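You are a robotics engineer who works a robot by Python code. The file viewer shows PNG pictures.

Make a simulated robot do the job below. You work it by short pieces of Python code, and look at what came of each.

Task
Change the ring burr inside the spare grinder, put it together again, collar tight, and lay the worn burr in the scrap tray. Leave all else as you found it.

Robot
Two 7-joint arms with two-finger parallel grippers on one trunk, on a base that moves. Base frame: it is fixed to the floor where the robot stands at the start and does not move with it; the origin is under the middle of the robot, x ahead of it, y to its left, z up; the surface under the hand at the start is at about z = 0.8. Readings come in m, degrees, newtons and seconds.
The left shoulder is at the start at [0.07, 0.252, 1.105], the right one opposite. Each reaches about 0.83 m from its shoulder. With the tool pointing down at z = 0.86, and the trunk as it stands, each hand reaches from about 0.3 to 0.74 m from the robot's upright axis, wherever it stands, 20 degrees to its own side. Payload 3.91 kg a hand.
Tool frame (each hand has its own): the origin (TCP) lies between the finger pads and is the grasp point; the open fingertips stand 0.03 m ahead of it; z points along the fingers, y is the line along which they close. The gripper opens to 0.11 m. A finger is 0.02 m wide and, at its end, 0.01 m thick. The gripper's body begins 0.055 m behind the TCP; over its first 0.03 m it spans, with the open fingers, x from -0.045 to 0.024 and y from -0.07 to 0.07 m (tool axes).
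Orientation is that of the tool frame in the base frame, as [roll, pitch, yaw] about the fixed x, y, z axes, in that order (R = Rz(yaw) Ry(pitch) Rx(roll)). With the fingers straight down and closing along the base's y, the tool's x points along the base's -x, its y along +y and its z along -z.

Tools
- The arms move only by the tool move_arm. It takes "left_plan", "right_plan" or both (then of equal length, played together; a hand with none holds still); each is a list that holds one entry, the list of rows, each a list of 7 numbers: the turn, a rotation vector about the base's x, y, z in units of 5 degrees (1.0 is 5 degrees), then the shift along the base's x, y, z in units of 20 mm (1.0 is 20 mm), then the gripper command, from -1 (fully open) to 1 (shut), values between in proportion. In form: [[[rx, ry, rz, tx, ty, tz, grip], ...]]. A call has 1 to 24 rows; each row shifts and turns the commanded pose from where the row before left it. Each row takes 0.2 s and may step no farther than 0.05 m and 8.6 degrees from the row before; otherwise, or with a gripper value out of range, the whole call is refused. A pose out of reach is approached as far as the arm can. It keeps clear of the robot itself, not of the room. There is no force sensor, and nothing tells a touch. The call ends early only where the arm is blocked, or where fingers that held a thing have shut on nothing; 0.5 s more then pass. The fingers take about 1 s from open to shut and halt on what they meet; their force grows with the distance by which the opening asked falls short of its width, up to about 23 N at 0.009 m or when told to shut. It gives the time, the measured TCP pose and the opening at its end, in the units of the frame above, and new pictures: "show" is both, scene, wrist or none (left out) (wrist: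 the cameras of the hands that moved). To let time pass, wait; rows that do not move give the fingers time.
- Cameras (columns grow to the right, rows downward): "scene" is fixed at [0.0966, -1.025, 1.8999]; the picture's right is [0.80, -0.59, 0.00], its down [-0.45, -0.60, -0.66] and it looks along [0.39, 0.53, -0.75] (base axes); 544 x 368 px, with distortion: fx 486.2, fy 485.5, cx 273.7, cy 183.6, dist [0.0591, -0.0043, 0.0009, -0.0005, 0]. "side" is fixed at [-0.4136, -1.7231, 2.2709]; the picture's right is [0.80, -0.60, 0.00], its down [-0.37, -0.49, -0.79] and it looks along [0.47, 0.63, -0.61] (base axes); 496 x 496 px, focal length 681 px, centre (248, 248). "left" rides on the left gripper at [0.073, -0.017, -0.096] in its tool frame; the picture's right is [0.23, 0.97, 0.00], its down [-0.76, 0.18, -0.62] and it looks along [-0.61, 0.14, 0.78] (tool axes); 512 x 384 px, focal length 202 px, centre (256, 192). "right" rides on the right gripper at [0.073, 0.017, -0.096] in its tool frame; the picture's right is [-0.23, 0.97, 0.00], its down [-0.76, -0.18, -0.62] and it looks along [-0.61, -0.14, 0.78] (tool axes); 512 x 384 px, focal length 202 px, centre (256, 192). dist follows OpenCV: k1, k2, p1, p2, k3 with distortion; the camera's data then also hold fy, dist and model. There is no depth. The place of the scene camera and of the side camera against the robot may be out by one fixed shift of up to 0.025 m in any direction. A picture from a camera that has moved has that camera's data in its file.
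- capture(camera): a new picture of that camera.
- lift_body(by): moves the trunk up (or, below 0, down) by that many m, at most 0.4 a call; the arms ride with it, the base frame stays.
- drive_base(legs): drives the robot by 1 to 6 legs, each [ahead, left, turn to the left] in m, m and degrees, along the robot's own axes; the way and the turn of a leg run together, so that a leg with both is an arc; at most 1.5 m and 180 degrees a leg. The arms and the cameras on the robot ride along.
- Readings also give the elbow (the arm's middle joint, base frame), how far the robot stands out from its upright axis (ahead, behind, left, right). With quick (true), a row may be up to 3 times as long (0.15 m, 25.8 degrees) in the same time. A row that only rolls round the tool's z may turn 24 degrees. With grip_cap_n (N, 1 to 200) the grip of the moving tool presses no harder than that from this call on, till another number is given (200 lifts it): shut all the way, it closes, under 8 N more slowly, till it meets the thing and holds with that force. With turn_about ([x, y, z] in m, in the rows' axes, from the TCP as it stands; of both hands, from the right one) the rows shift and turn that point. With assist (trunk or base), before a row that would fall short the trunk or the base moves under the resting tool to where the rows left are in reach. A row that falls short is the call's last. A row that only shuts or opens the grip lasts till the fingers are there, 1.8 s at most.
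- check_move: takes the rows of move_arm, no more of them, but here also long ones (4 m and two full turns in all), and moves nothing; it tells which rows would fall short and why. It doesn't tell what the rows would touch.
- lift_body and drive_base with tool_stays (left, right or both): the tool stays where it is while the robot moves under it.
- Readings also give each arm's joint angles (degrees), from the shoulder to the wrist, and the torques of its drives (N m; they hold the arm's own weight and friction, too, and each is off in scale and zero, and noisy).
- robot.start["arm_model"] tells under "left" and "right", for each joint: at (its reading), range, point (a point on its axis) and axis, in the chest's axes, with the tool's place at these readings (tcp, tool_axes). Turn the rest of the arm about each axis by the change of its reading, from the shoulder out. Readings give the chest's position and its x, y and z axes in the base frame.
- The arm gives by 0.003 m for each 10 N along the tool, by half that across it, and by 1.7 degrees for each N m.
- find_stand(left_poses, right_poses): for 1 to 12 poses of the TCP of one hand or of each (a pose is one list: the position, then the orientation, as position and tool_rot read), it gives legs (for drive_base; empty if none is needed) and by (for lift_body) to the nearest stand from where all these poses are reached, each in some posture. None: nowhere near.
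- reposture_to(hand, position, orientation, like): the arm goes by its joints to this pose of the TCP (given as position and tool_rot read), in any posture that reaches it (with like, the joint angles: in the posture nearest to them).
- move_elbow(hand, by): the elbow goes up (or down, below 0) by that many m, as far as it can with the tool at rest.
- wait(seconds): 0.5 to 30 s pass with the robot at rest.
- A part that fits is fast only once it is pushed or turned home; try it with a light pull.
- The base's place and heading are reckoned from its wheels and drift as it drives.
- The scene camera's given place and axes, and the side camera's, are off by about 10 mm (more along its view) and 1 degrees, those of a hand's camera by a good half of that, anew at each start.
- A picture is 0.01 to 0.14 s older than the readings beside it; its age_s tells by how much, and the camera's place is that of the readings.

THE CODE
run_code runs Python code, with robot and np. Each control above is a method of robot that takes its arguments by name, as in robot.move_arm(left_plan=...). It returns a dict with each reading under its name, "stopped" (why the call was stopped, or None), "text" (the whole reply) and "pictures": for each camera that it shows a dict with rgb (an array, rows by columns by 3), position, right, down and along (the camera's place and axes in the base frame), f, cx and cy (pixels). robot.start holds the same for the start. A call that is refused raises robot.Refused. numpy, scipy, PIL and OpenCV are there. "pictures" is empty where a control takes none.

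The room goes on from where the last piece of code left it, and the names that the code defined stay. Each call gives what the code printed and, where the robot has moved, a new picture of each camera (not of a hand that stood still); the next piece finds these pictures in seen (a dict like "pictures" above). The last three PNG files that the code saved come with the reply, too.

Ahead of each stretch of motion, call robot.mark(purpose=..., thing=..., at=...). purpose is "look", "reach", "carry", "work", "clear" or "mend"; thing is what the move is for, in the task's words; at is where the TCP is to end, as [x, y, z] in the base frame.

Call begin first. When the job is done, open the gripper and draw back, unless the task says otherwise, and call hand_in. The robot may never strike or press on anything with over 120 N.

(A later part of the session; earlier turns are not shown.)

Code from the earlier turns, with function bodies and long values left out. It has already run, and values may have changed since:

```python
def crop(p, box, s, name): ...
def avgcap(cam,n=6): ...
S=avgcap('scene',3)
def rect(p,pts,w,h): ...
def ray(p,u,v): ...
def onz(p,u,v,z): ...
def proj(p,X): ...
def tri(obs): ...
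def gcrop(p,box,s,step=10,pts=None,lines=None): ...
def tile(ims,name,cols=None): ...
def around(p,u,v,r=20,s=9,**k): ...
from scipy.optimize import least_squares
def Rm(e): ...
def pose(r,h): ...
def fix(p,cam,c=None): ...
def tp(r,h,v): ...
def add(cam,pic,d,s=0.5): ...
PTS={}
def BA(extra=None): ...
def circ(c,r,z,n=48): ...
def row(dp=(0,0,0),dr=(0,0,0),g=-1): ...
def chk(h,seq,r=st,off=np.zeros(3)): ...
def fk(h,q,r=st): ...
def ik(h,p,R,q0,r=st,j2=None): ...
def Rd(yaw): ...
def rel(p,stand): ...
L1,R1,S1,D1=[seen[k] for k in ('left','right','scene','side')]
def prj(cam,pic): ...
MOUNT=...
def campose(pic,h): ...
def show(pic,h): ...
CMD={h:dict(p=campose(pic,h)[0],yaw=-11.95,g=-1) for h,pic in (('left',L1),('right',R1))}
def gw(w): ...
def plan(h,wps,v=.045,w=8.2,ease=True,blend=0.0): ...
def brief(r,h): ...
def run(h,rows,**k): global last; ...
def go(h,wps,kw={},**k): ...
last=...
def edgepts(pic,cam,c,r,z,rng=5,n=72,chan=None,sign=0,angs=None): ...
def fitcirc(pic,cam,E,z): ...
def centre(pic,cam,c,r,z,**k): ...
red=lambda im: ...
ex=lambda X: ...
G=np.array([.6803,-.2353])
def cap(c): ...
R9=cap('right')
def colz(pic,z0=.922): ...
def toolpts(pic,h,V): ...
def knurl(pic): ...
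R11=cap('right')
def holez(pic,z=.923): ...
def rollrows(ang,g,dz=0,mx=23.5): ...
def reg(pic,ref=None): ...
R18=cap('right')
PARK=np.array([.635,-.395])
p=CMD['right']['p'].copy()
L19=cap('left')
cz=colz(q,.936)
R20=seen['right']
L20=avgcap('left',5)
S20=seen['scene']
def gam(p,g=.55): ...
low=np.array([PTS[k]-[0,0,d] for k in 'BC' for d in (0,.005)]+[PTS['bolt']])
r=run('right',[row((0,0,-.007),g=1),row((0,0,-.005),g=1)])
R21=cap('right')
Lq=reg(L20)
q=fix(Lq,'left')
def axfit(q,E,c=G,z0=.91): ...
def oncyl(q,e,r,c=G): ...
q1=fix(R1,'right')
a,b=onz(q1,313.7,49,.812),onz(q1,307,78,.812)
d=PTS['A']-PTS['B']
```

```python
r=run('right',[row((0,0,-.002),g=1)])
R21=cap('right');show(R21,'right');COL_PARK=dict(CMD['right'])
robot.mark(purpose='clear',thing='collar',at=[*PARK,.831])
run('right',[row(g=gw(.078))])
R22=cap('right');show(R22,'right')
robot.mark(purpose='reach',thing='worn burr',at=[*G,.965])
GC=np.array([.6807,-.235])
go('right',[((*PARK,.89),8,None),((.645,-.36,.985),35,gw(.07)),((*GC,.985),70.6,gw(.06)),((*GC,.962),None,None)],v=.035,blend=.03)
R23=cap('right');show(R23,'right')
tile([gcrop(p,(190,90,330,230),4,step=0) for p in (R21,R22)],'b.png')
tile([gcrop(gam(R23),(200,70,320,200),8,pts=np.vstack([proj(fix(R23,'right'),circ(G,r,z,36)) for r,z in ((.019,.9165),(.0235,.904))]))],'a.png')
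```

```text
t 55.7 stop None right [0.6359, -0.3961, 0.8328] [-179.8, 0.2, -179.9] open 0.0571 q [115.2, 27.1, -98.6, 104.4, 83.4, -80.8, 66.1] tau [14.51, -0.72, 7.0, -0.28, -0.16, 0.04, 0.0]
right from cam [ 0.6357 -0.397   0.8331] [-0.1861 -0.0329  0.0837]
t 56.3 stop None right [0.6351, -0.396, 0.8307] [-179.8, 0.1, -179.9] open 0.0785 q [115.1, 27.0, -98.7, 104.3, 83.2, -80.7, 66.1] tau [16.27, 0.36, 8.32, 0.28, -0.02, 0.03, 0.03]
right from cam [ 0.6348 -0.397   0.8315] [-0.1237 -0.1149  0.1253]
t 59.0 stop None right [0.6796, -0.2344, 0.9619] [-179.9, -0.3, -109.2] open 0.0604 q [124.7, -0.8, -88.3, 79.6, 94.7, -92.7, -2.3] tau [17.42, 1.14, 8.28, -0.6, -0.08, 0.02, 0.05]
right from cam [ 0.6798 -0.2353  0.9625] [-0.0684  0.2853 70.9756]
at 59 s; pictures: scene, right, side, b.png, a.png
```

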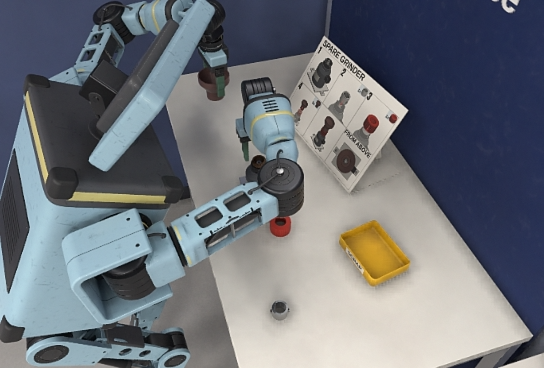

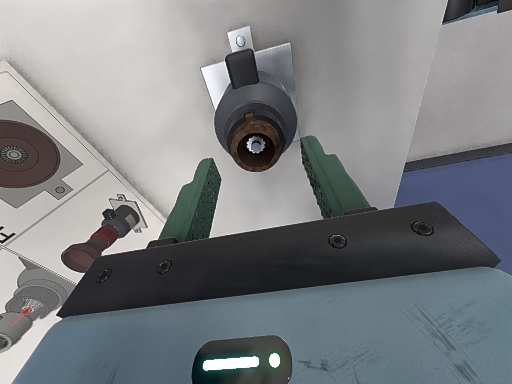

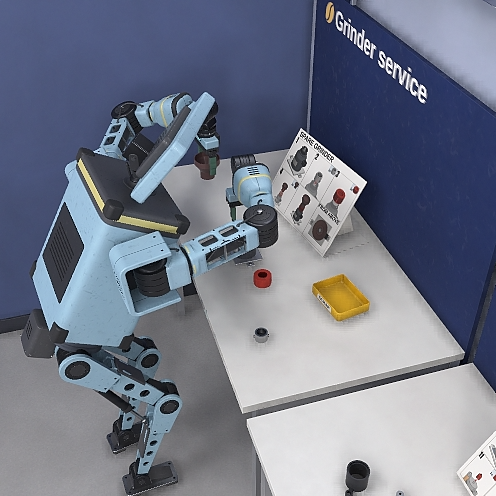

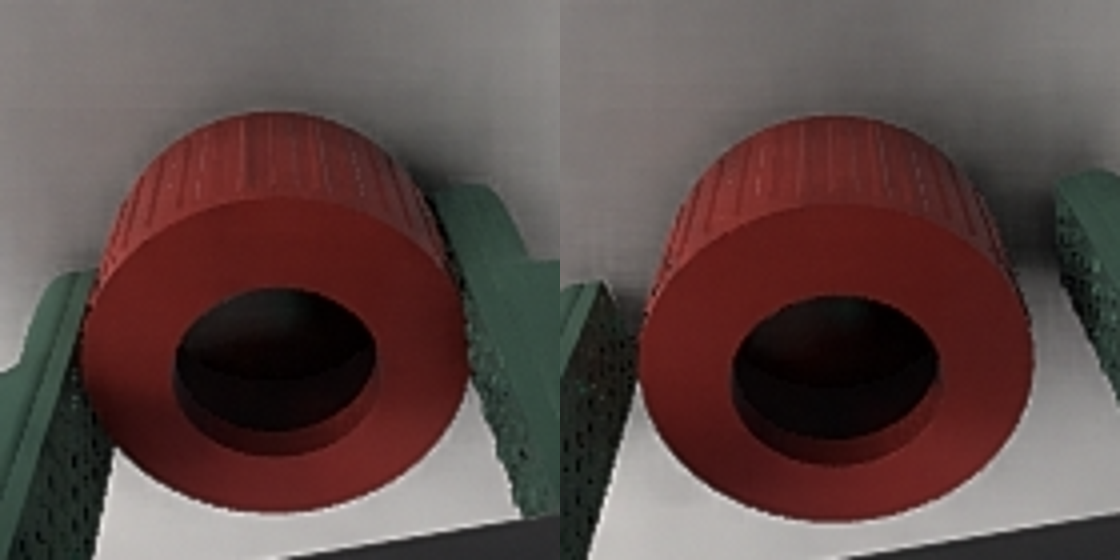

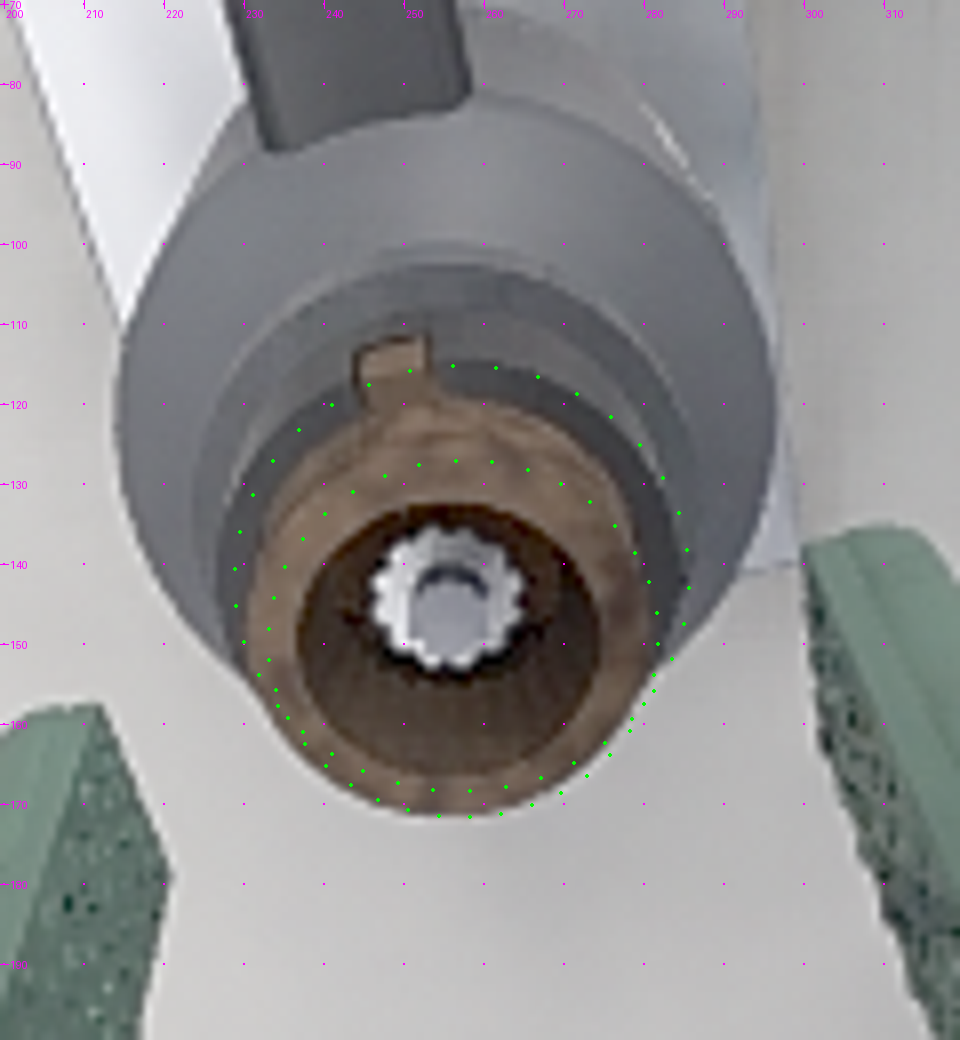

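```python
def toolcam(pic,h='right'):
    # the camera in a frame with the TCP at the origin, hand at yaw 0 (x ahead, y left, z up)
    R=Rd(0);q=dict(pic);q['position']=R@MOUNT[h][0];q['right'],q['down'],q['along']=(R@MOUNT[h][1]).T;return q
def tcirc(pic,r,z,c=(0,0),h='right',rng=5,**k):
    T=toolcam(pic,h)
    v,e=fitcirc(T,h,edgepts(T,h,c,r,z,rng=rng,**k),z)
    v,e=fitcirc(T,h,edgepts(T,h,v[:2],v[2],z,rng=1.5,**k),z)
    return np.r_[v,e]
def Rz2(a): a=np.radians(a);return np.array([[np.cos(a),-np.sin(a)],[np.sin(a),np.cos(a)]])
for p in (R9,R11,R18): print('collar in hand mm',1000*tcirc(p,.0157,-.0005,chan=red,sign=1))
v=tcirc(R23,.0146,.9165-.9622,c=(0,-.0015),rng=3,chan=red,sign=1);print('burr mm',1000*v)
dxy=Rz2(70.6)@(v[:2]-[-.0005,-.0004]);print(dxy);assert np.linalg.norm(dxy)<.003
robot.mark(purpose='reach',thing='worn burr',at=[*G,.936])
go('right',[((*(GC+dxy*.8),.9362),None,gw(.054))],v=.015)
R24=avgcap('right',4);L24=avgcap('left',3);show(R24,'right')
print('burr mm',1000*tcirc(R24,.0146,.9165-.9362,rng=3,chan=red,sign=1))
tile([gcrop(gam(R24),(195,95,325,215),8)],'a.png')
tile([gcrop(gam(L24),(0,40,110,135),8)],'b.png')
```

```text
collar in hand mm [ 0.486  -0.2885 15.9742  0.0754]
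collar in hand mm [ 0.5302 -0.2972 16.0176  0.0747]
collar in hand mm [-0.6032 -0.1162 15.6934  0.0603]
burr mm [-0.4681 -1.6323 14.7075  0.086 ]
[ 0.0012 -0.0004]
t 59.7 stop None right [0.6815, -0.2368, 0.9371] [-179.8, -0.3, -109.2] open 0.0542 q [123.0, -0.6, -90.7, 79.8, 93.5, -90.1, -2.4] tau [17.37, -0.44, 8.08, -1.0, -0.02, -0.04, -0.03]
right from cam [ 0.6822 -0.237   0.9366] [-0.1231  0.3653 70.7294]
burr mm [ 0.0772  0.8088 14.745   0.105 ]
at 60 s; pictures: scene, right, side, a.png, b.png
```

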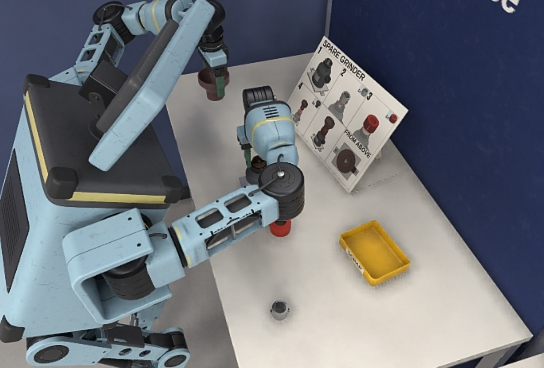

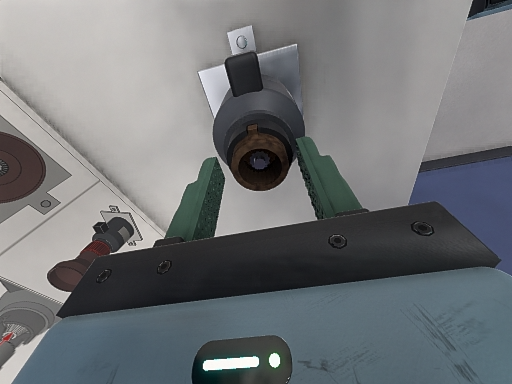

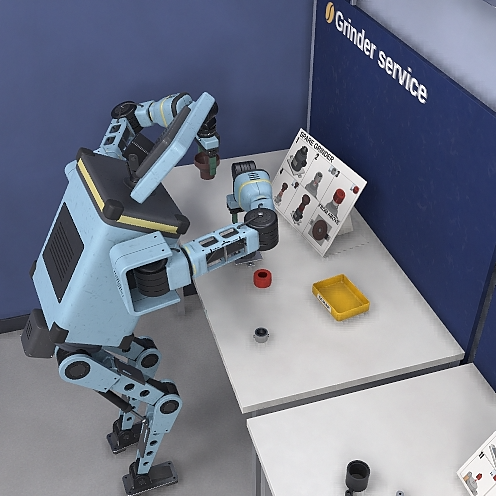

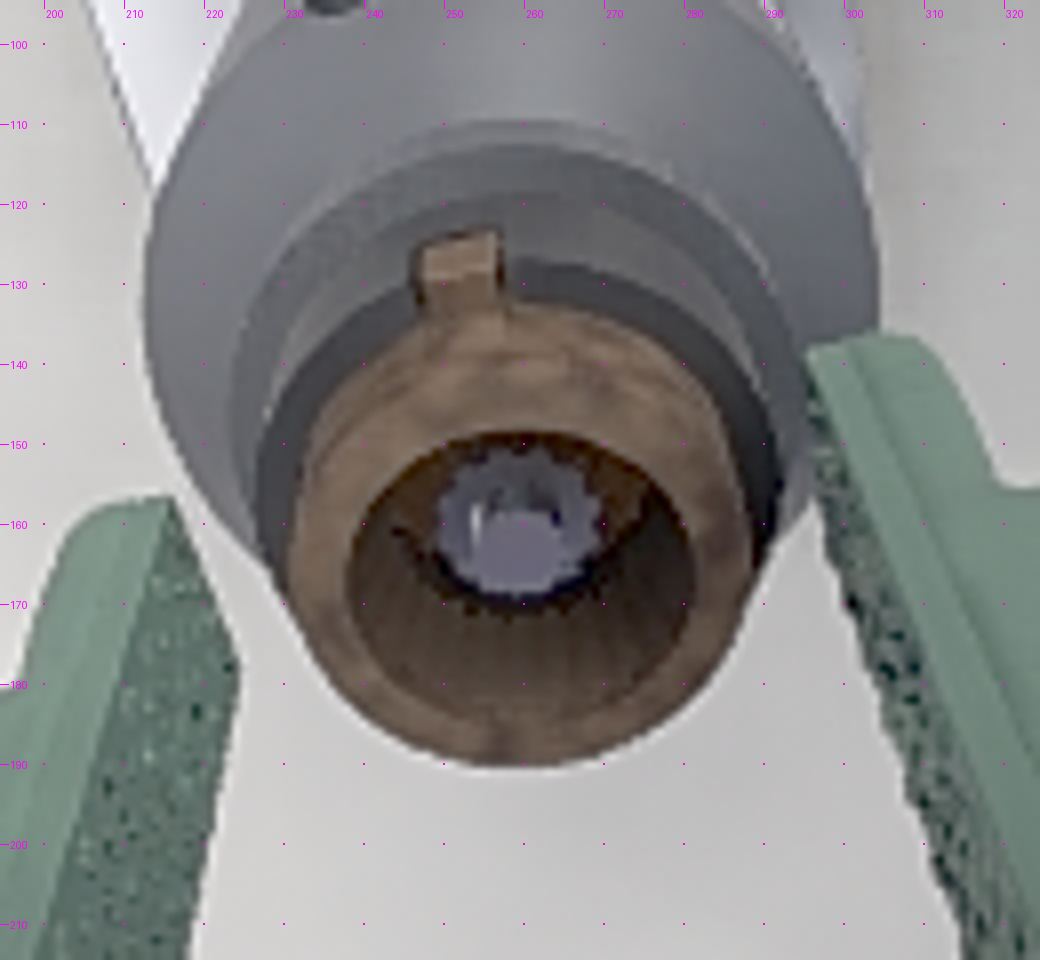

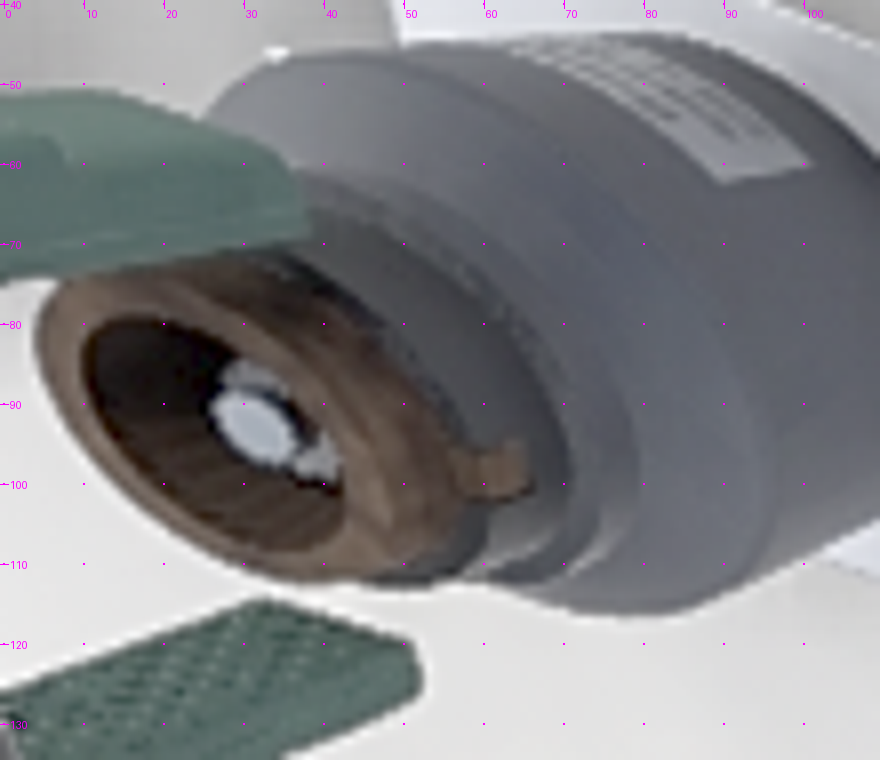

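```python
r=run('right',[row(g=1)])
R25=avgcap('right',4);L25=avgcap('left',3);show(R25,'right');BURR_GRIP=dict(CMD['right'])
print('burr mm',1000*tcirc(R25,.0146,.9165-.9362,rng=3,chan=red,sign=1),BURR_GRIP)
assert .034<r['right_opening']<.041
robot.mark(purpose='work',thing='worn burr',at=[*G,.962])
go('right',[((.6811,-.2351,.940),None,None),((.6811,-.2351,.962),None,None)],v=.008)
R26=avgcap('right',4);L26=avgcap('left',3);show(R26,'right')
print('burr mm',1000*tcirc(R26,.0146,.9165-.9362,rng=3,chan=red,sign=1))
tile([gcrop(gam(p),(205,85,315,200),7) for p in (R25,R26)],'a.png')
tile([gcrop(gam(p),(0,40,110,135),7) for p in (L25,L26)],'b.png')
```

```text
t 60.7 stop None right [0.6811, -0.2363, 0.9371] [-179.8, -0.3, -109.2] open 0.0377 q [123.0, -0.6, -90.7, 79.8, 93.4, -90.1, -2.4] tau [17.36, 0.08, 8.23, -1.0, -0.01, -0.08, 0.04]
right from cam [ 0.6819 -0.2367  0.9366] [-0.1592  0.3606 70.743 ]
burr mm [-0.1838 -0.2426 14.7318  0.0832] {'p': array([ 0.6816, -0.2353,  0.9362]), 'yaw': np.float64(70.6), 'g': 1.0}
t 62.0 stop None right [0.6813, -0.2355, 0.9619] [-179.8, -0.3, -109.2] open 0.0377 q [124.9, -0.7, -88.6, 79.4, 95.0, -92.5, -2.5] tau [17.8, -0.09, 8.08, -1.09, 0.04, -0.1, 0.01]
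right from cam [ 0.681  -0.2347  0.9625] [-0.2255  0.2598 70.8749]
burr mm [-0.2051 -0.2587 14.7192  0.0816]
at 62 s; pictures: scene, right, side, a.png, b.png
```

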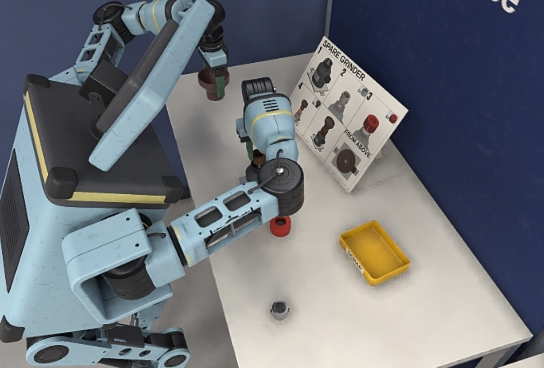

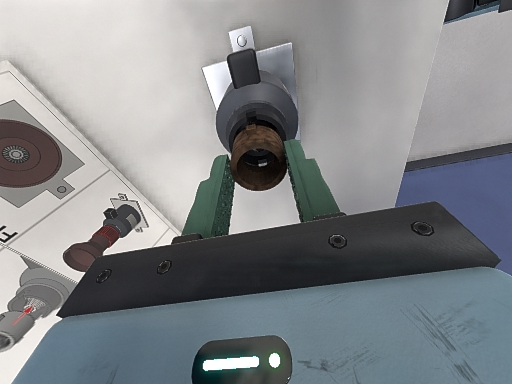

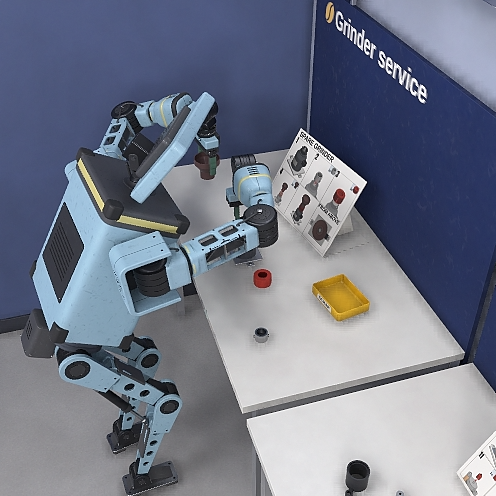

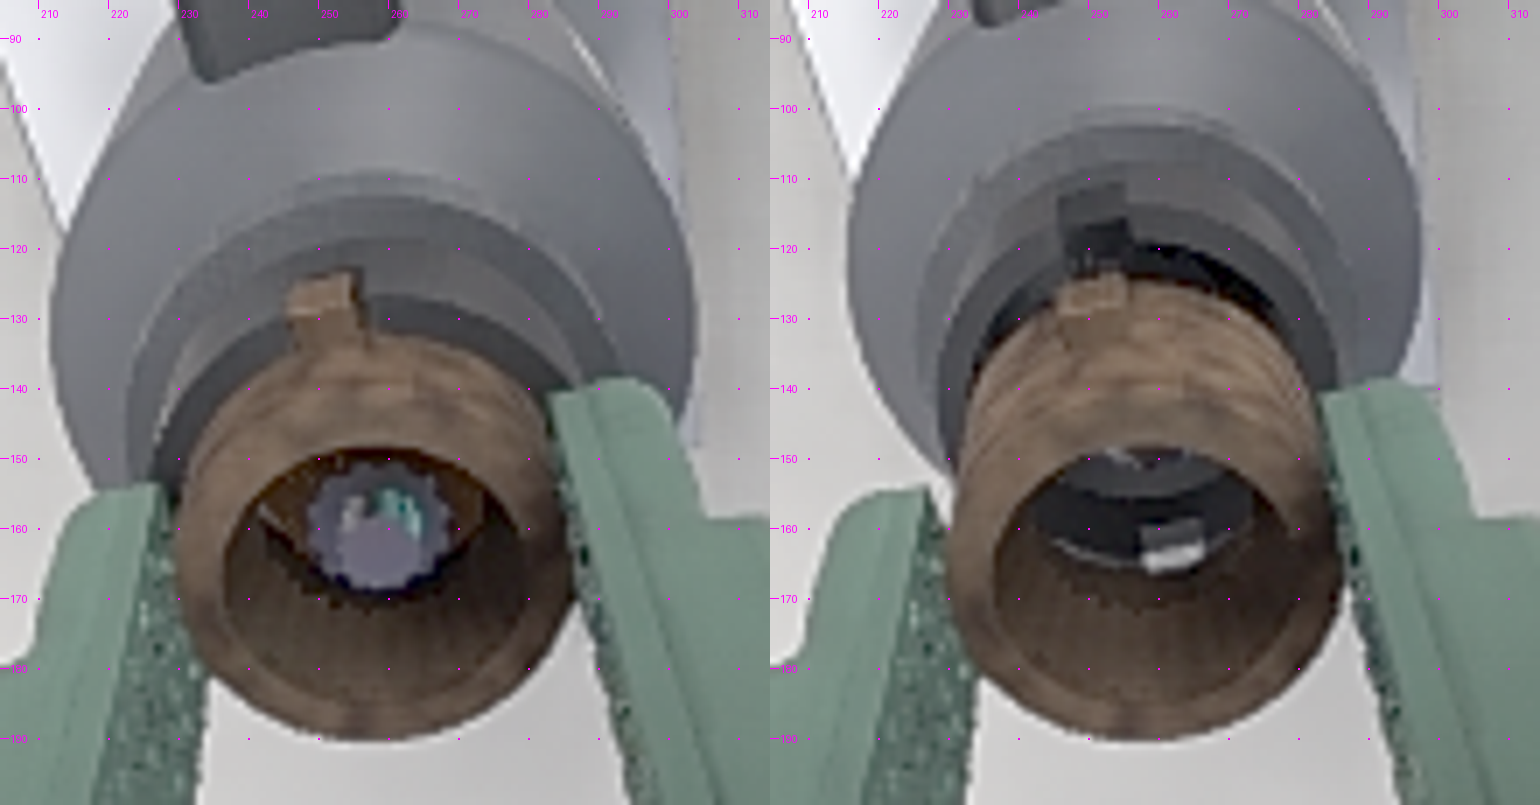

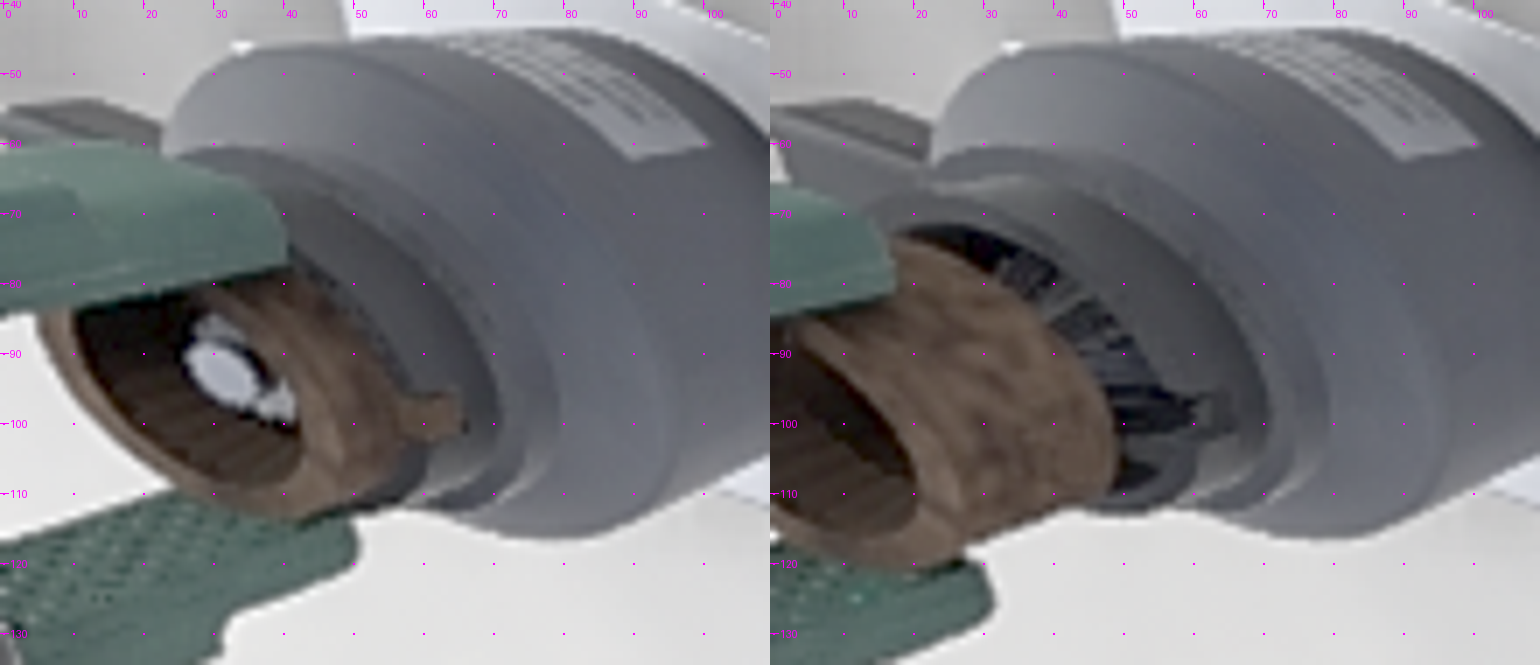

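```python
Sf=fix(S,'scene')
TC=np.array([onz(Sf,*a,.826) for a in ((340,234.5),(374,219.5),(410,261),(374,280))]);print(TC,TC.mean(0))
print([onz(fix(R1,'right'),*a,.826) for a in ((302,180),(310,213))])
print('burr bottom',oncyl(fix(reg(L26),'left'),(49.3,105),.019))
TR=TC.mean(0)[:2]-[.005,0]
assert np.linalg.norm(TR-[.78,-.615])<.015
rows=plan('right',[((.6811,-.2351,.995),None,None),((*TR,.95),112,None),((*TR,.858),None,None)],v=.04,blend=.035)
t=robot.check_move(right_plan=[rows])['text'];print(t);assert 'every row' in t
robot.mark(purpose='carry',thing='worn burr',at=[*TR,.849])
run('right',rows)
```

```text
[[ 0.7378 -0.5284  0.826 ]
 [ 0.8488 -0.5476  0.826 ]
 [ 0.8252 -0.6997  0.826 ]
 [ 0.7098 -0.6833  0.826 ]] [ 0.7804 -0.6147  0.826 ]
[array([ 0.704 , -0.6887,  0.826 ]), array([ 0.8256, -0.7025,  0.826 ])]
shift [-0.3376 -0.0483] 0.98
burr bottom (np.float64(0.9142), np.float64(55.6))
every row is in reach
t 65.3 stop None right [0.7775, -0.616, 0.8573] [180.0, 0.2, -68.0] open 0.0377 q [114.4, 30.1, -91.4, 58.6, 88.4, -84.4, -95.4] tau [20.39, 0.66, 7.29, 0.11, -0.14, 0.03, 0.04]
at 65 s; pictures: scene, right, side
```

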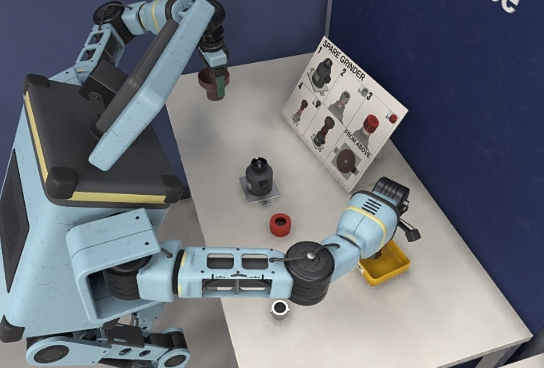

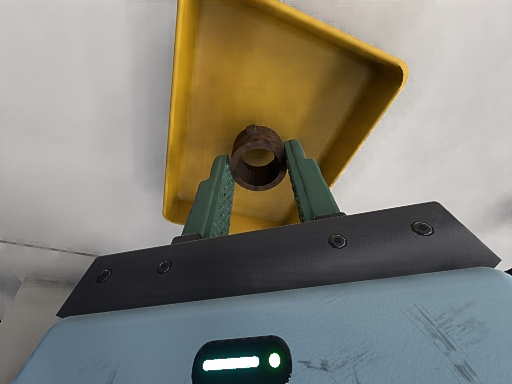

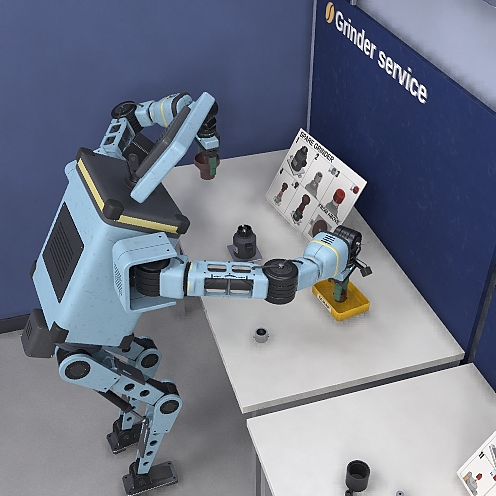

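```python
L27=avgcap('left',4)
r=run('right',[row((0,0,-.007),g=1),row((0,0,-.004),g=1)])
R27=cap('right')
robot.mark(purpose='clear',thing='worn burr',at=[*TR,.847])
run('right',[row(g=gw(.056))])
R28=cap('right')
NB=PTS['burr'][:2].copy()
rows=plan('right',[((*TR,.915),None,None),((*NB,.915),148.7,gw(.06)),((*NB,.872),None,None)],v=.04,blend=.03)
t=robot.check_move(right_plan=[rows])['text'];print(t);assert 'every row' in t
robot.mark(purpose='reach',thing='new ring burr',at=[*NB,.872])
run('right',rows)
R29=avgcap('right',4);show(R29,'right')
tile([gcrop(gam(L27),(0,40,110,135),8)],'c.png')
tile([gcrop(gam(p),(205,100,315,200),5) for p in (R27,R28)],'b.png')
tile([gcrop(R29,(210,95,305,185),11)],'a.png')
```

```text
t 65.9 stop None right [0.7758, -0.6147, 0.8495] [-179.7, -0.1, -68.1] open 0.0377 q [113.6, 29.9, -91.3, 58.1, 87.9, -83.6, -95.5] tau [17.48, -0.8, 5.68, -0.02, 0.05, 0.01, 0.05]
t 66.5 stop None right [0.7769, -0.6149, 0.8458] [-179.8, -0.1, -68.1] open 0.0559 q [113.3, 30.1, -91.4, 58.6, 87.7, -83.3, -95.2] tau [19.93, 0.21, 7.14, -0.21, 0.03, -0.05, -0.02]
every row is in reach
t 69.2 stop None right [0.474, -0.5974, 0.8719] [-179.8, -0.1, -31.2] open 0.0589 q [113.5, 76.6, -93.1, 136.1, 82.7, -84.6, -101.0] tau [9.1, 0.96, 7.13, 0.18, 0.02, 0.0, 0.12]
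right from cam [ 0.4738 -0.5985  0.8727] [ -0.2583   0.0117 148.7665]
at 69 s; pictures: scene, right, side, c.png, b.png, a.png
```

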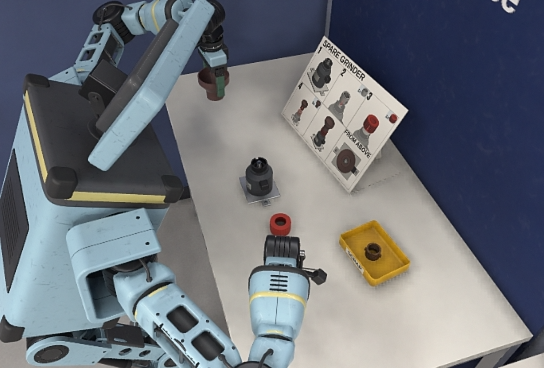

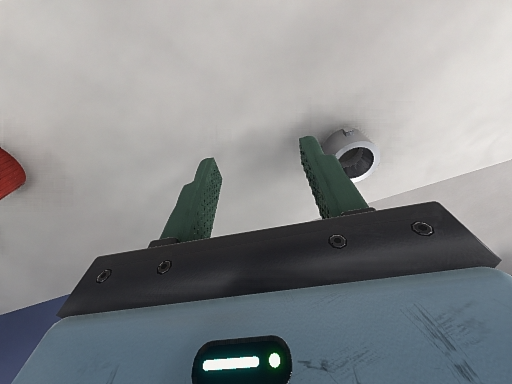

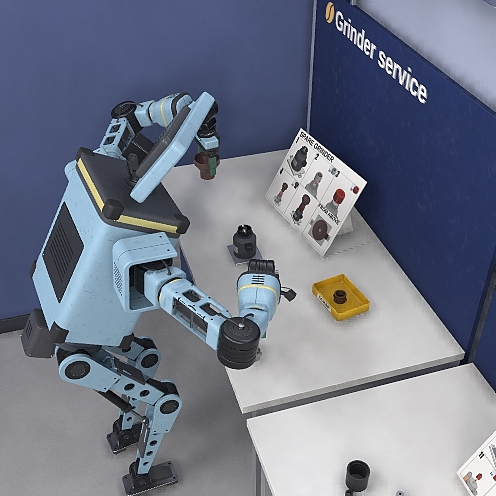

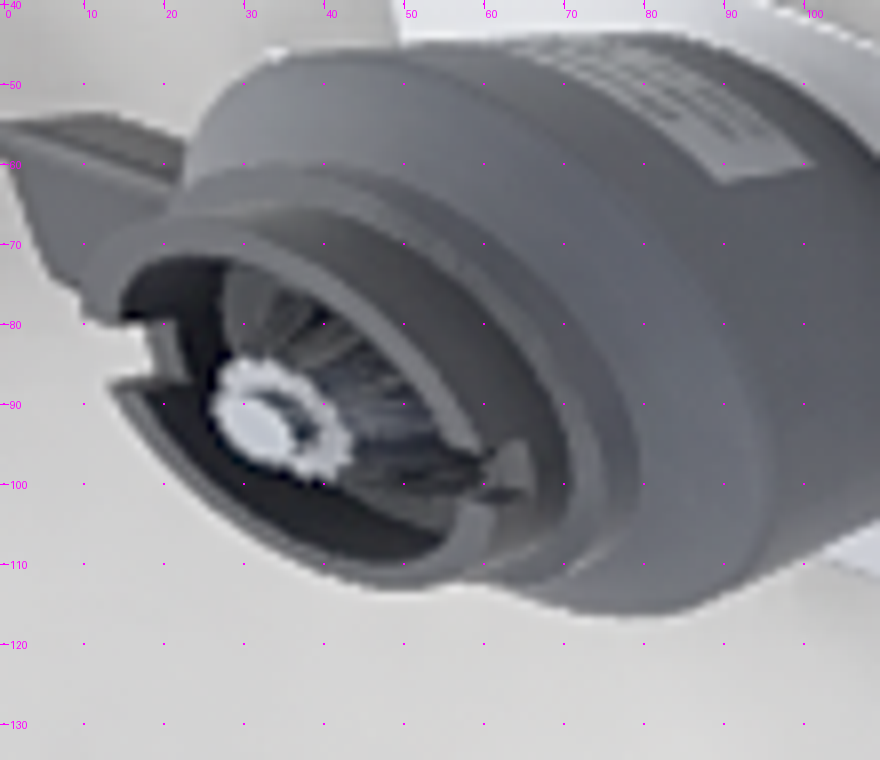

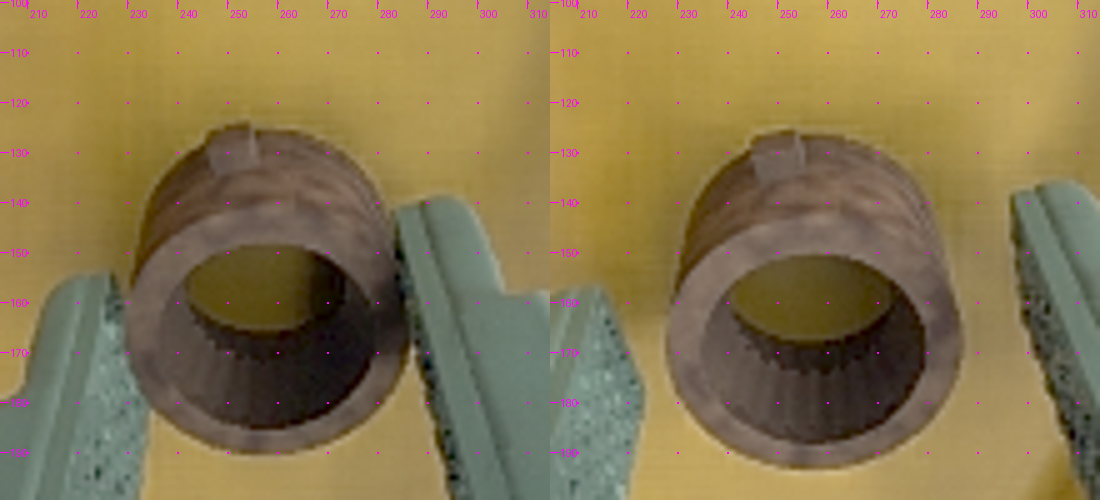

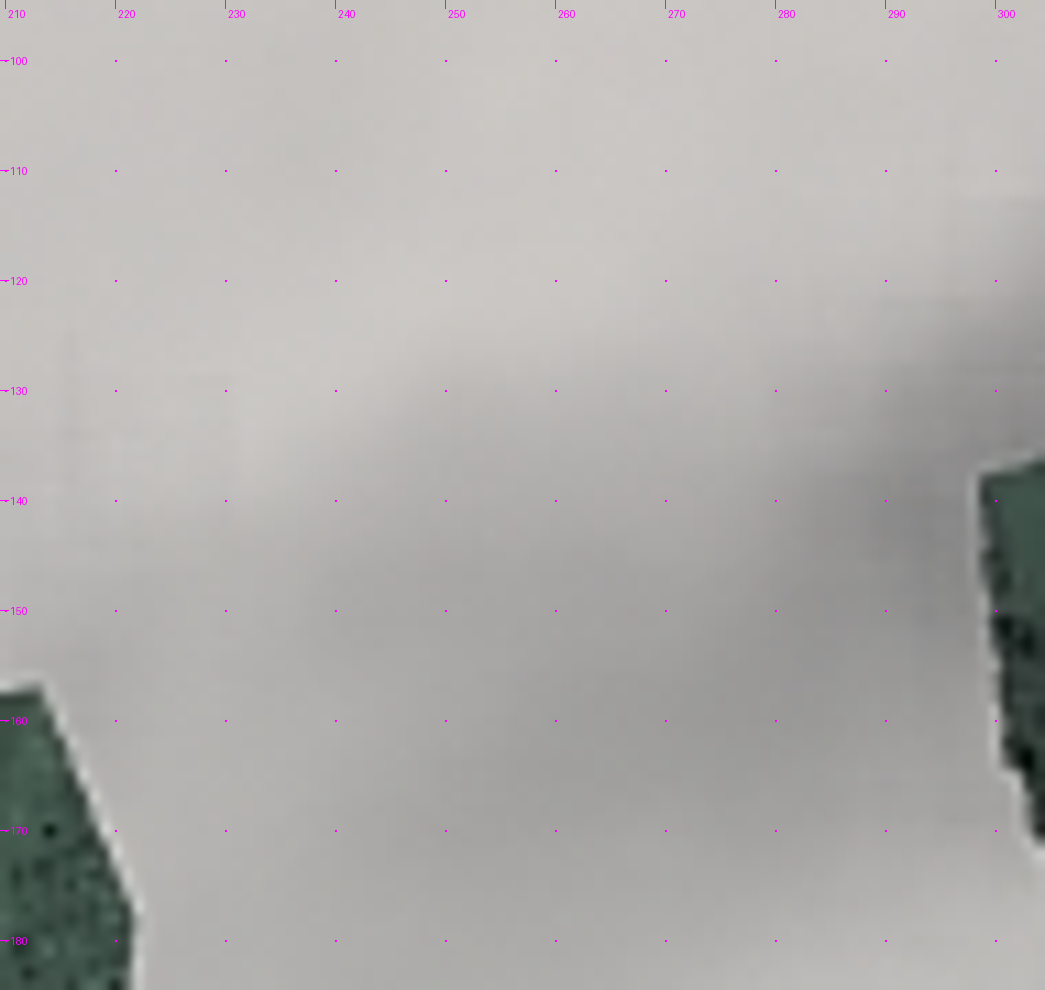

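```python
q=fix(R29,'right');print(onz(q,356,163,.825),NB,PTS['burr'])
print('collar pred',proj(q,[np.r_[PARK,.83]]))
S29=cap('scene');D29=cap('side');L29=cap('left')
print(last['text'])
X=np.array([np.r_[NB,.825],onz(q,356,163,.825),tp(last,'right',[0,.03,.03]),tp(last,'right',[0,-.03,.03])])
tile([gcrop(S29,(220,220,340,368),6,pts=proj(fix(S29,'scene'),X)),gcrop(D29,(200,240,320,388),6,pts=proj(fix(D29,'side'),X))],'a.png')
edge=np.array([PTS['T_r']+(PTS['T_l']-PTS['T_r'])*t for t in np.linspace(0,.5,30)])
tile([gcrop(R29,(0,80,512,260),3,step=0,pts=np.vstack([proj(q,X),proj(q,circ(PARK,.029,.831)),proj(q,circ(PARK,.029,.797)),proj(q,edge)]))],'b.png')
tile([gcrop(R29,(310,115,395,195),11)],'c.png')
```

```text
[ 0.4081 -0.6474  0.825 ] [ 0.4735 -0.598 ] [ 0.4735 -0.598   0.8261]
collar pred [[-46.6489 182.9621]]
time_s: 69.2
left_position: [0.7009, 0.0098, 1.0502]
left_tool_rot: [-180.0, 0.0, 168.1]
left_opening: 0.0912
left_joint angles: [135.3, 62.8, -86.0, 111.6, -76.2, 104.1, -129.1]
left_joint torques: [17.23, -3.69, 9.09, -1.26, 0.08, -0.19, -0.02]
left_elbow: [0.5413, 0.2601, 1.1564]
right_position: [0.474, -0.5974, 0.8719]
right_tool_rot: [-179.8, -0.1, -31.2]
right_opening: 0.0589
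right_joint angles: [113.5, 76.6, -93.1, 136.1, 82.7, -84.6, -101.0]
right_joint torques: [9.1, 0.96, 7.13, 0.18, 0.02, 0.0, 0.12]
right_elbow: [0.2459, -0.8072, 1.0922]
right joints allow a turn about the tool's z of: [270.0, -70.0]
trunk travel left (down, up): [-0.369, 0.145]
robot x, y, heading: [0.1929, -0.2124, -11.9]
stands out: [0.503, 0.301, 0.603, 0.635]
chest position: [0.2449, -0.2235, 1.116]
chest axes: [[0.8528, -0.1809, -0.49], [0.2075, 0.9782, 0.0], [0.4793, -0.1017, 0.8717]]
at 69 s; pictures: a.png, b.png, c.png
```

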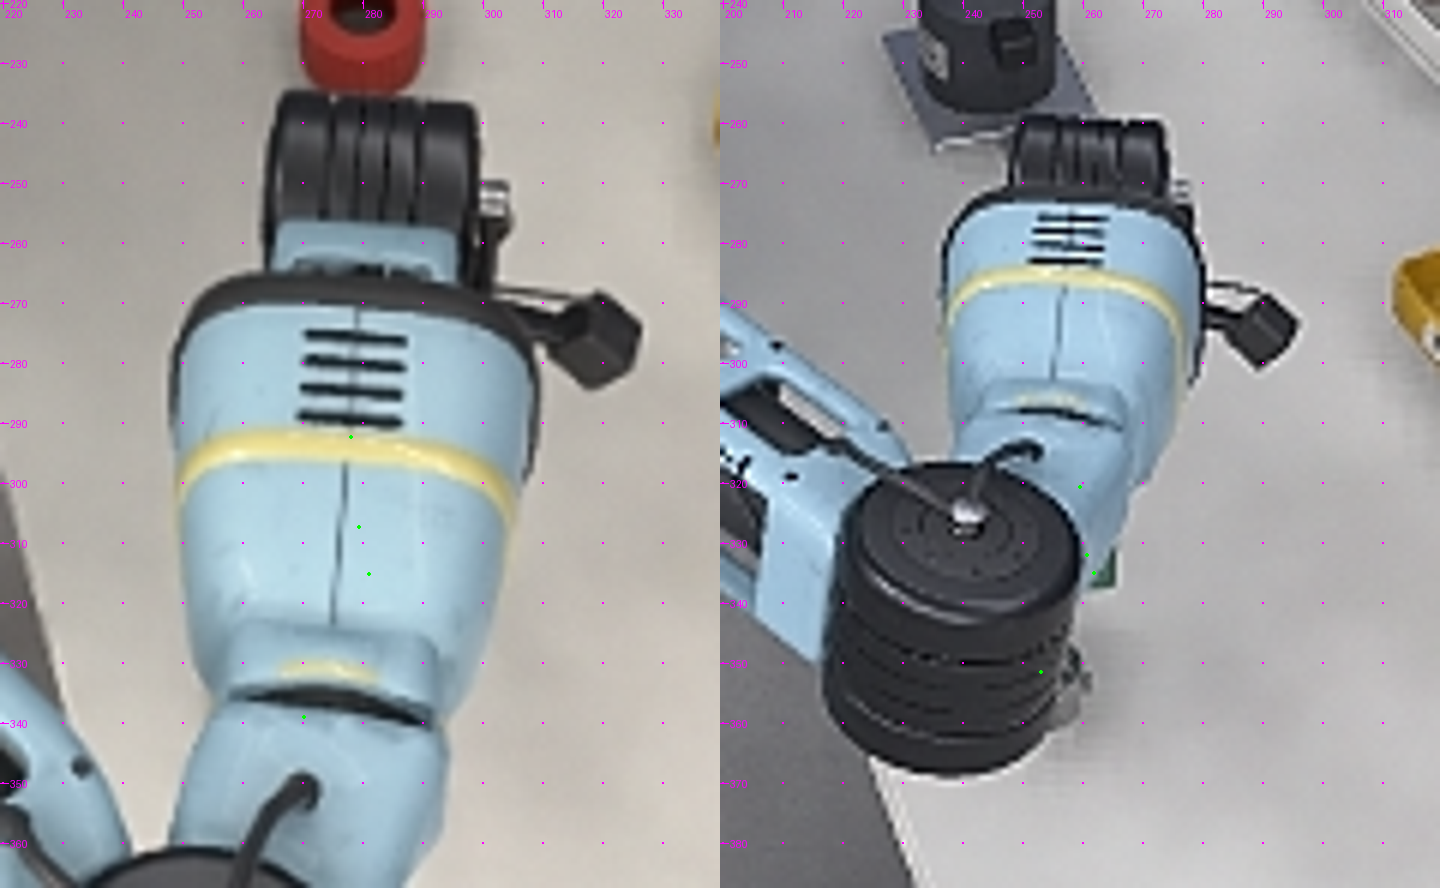

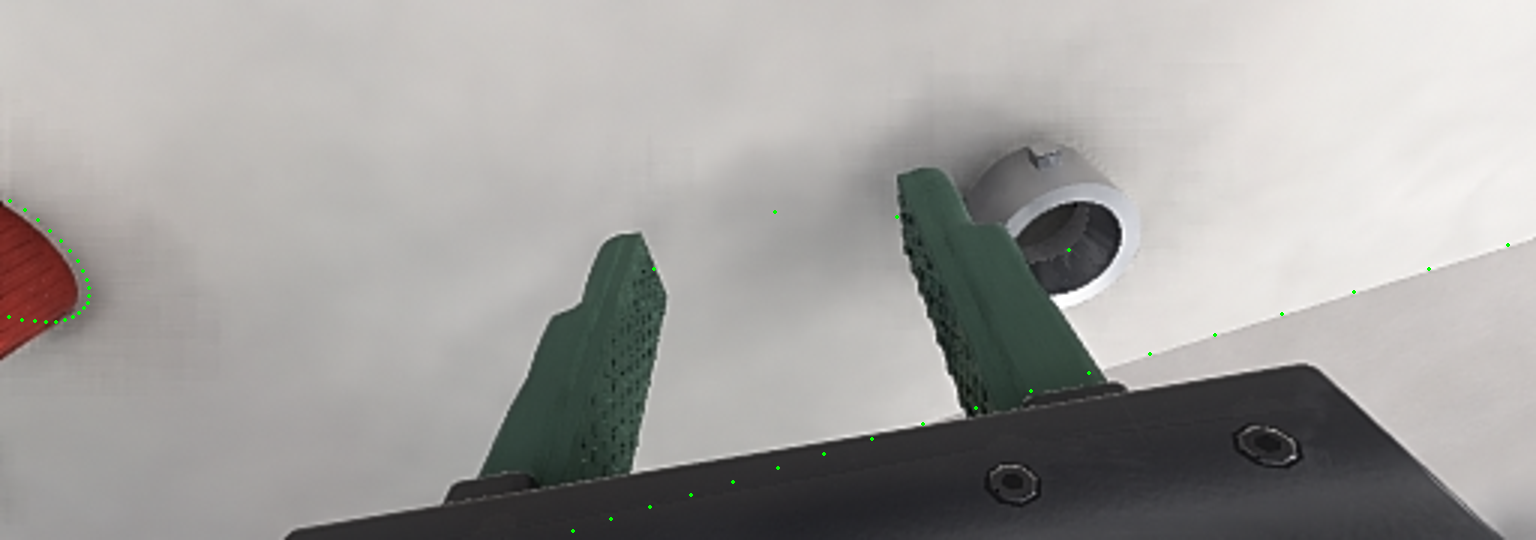

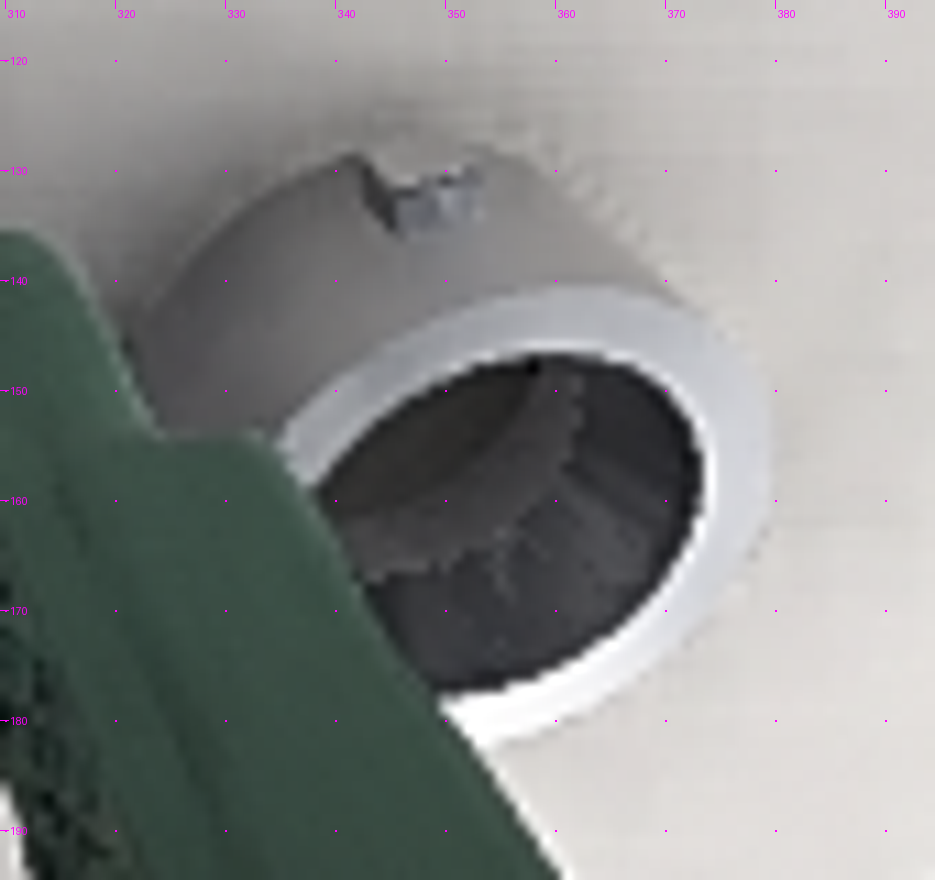

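```python
R30=avgcap('right',3);print('change',np.abs(R30['rgb'][115:195,310:395].astype(int)-R29['rgb'][115:195,310:395]).mean())
q=fix(R30,'right')
ZT=.825
c0=onz(q,355,163,ZT)[:2]
E=edgepts(R30,'right',c0,.0147,ZT,rng=3,chan=red,sign=1);E=E[(E[:,0]-338)*18-(E[:,1]-159)*11>30]
v,e=fitcirc(R30,'right',E,ZT);print(v,e)
NB=v[:2].copy()
def lugmodel(c,zt,ang,w=.003,r0=.0188,r1=.0232,z0=.0125,z1=.0185):
    out=[]
    for a in (ang,ang+180):
        R=Rz2(a);f=lambda x,y,z:np.r_[np.array(c)+R@[x,y],zt-z]
        out+=[f(r0,-w,z0),f(r1,-w,z0),f(r1,w,z0),f(r0,w,z0),f(r1,-w,z1),f(r1,w,z1)]
    return np.array(out)
for uv in ((344.5,131.7),(352.8,130.2),(346,136)):
    d=onz(q,*uv,ZT-.0125)[:2]-NB;print(np.linalg.norm(d),np.degrees(np.arctan2(d[1],d[0])))
d=onz(q,348.6,131,ZT-.0125)[:2]-NB;ang=np.degrees(np.arctan2(d[1],d[0]));print(ang)
Tq=fix(toolcam(R25),'right')
tile([gcrop(R30,(315,115,385,190),11,pts=np.vstack([proj(q,lugmodel(NB,ZT,ang)),proj(q,circ(NB,.019,ZT,24))])),
      gcrop(gam(R25),(222,117,292,192),11,pts=np.vstack([proj(Tq,lugmodel((-.0002,-.00025),-.0197,180)),proj(Tq,circ((-.0002,-.00025),.019,-.0197,24))]))],'a.png')
rows=plan('right',[((*NB,.872),ang+180,None),((*NB,.845),None,None),((*NB,.90),None,None),((*GC,.99),70.6,None)],v=.045)
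print(len(rows),robot.check_move(right_plan=[rows[:24]])['text'])
print(ik('right',np.r_[NB,.845],Rd(ang+180),np.array(last['right_joint angles']),last))
```

```text
change 1.6070098039215686
[ 0.4089 -0.6464  0.0148] 8.654816452650666e-05
0.023952658975855853 -20.41095199213239
0.023344403462120664 -36.06182147335158
0.01972845164983827 -21.9860519150774
-28.05734284006988
16 every row is in reach
(array([ 110.,   93.,  -97.,  141.,   77.,  -79., -115.]), np.float64(0.0), array([ 0.1508, -0.8025,  1.1007]))
at 69 s; pictures: scene, side, a.png
```

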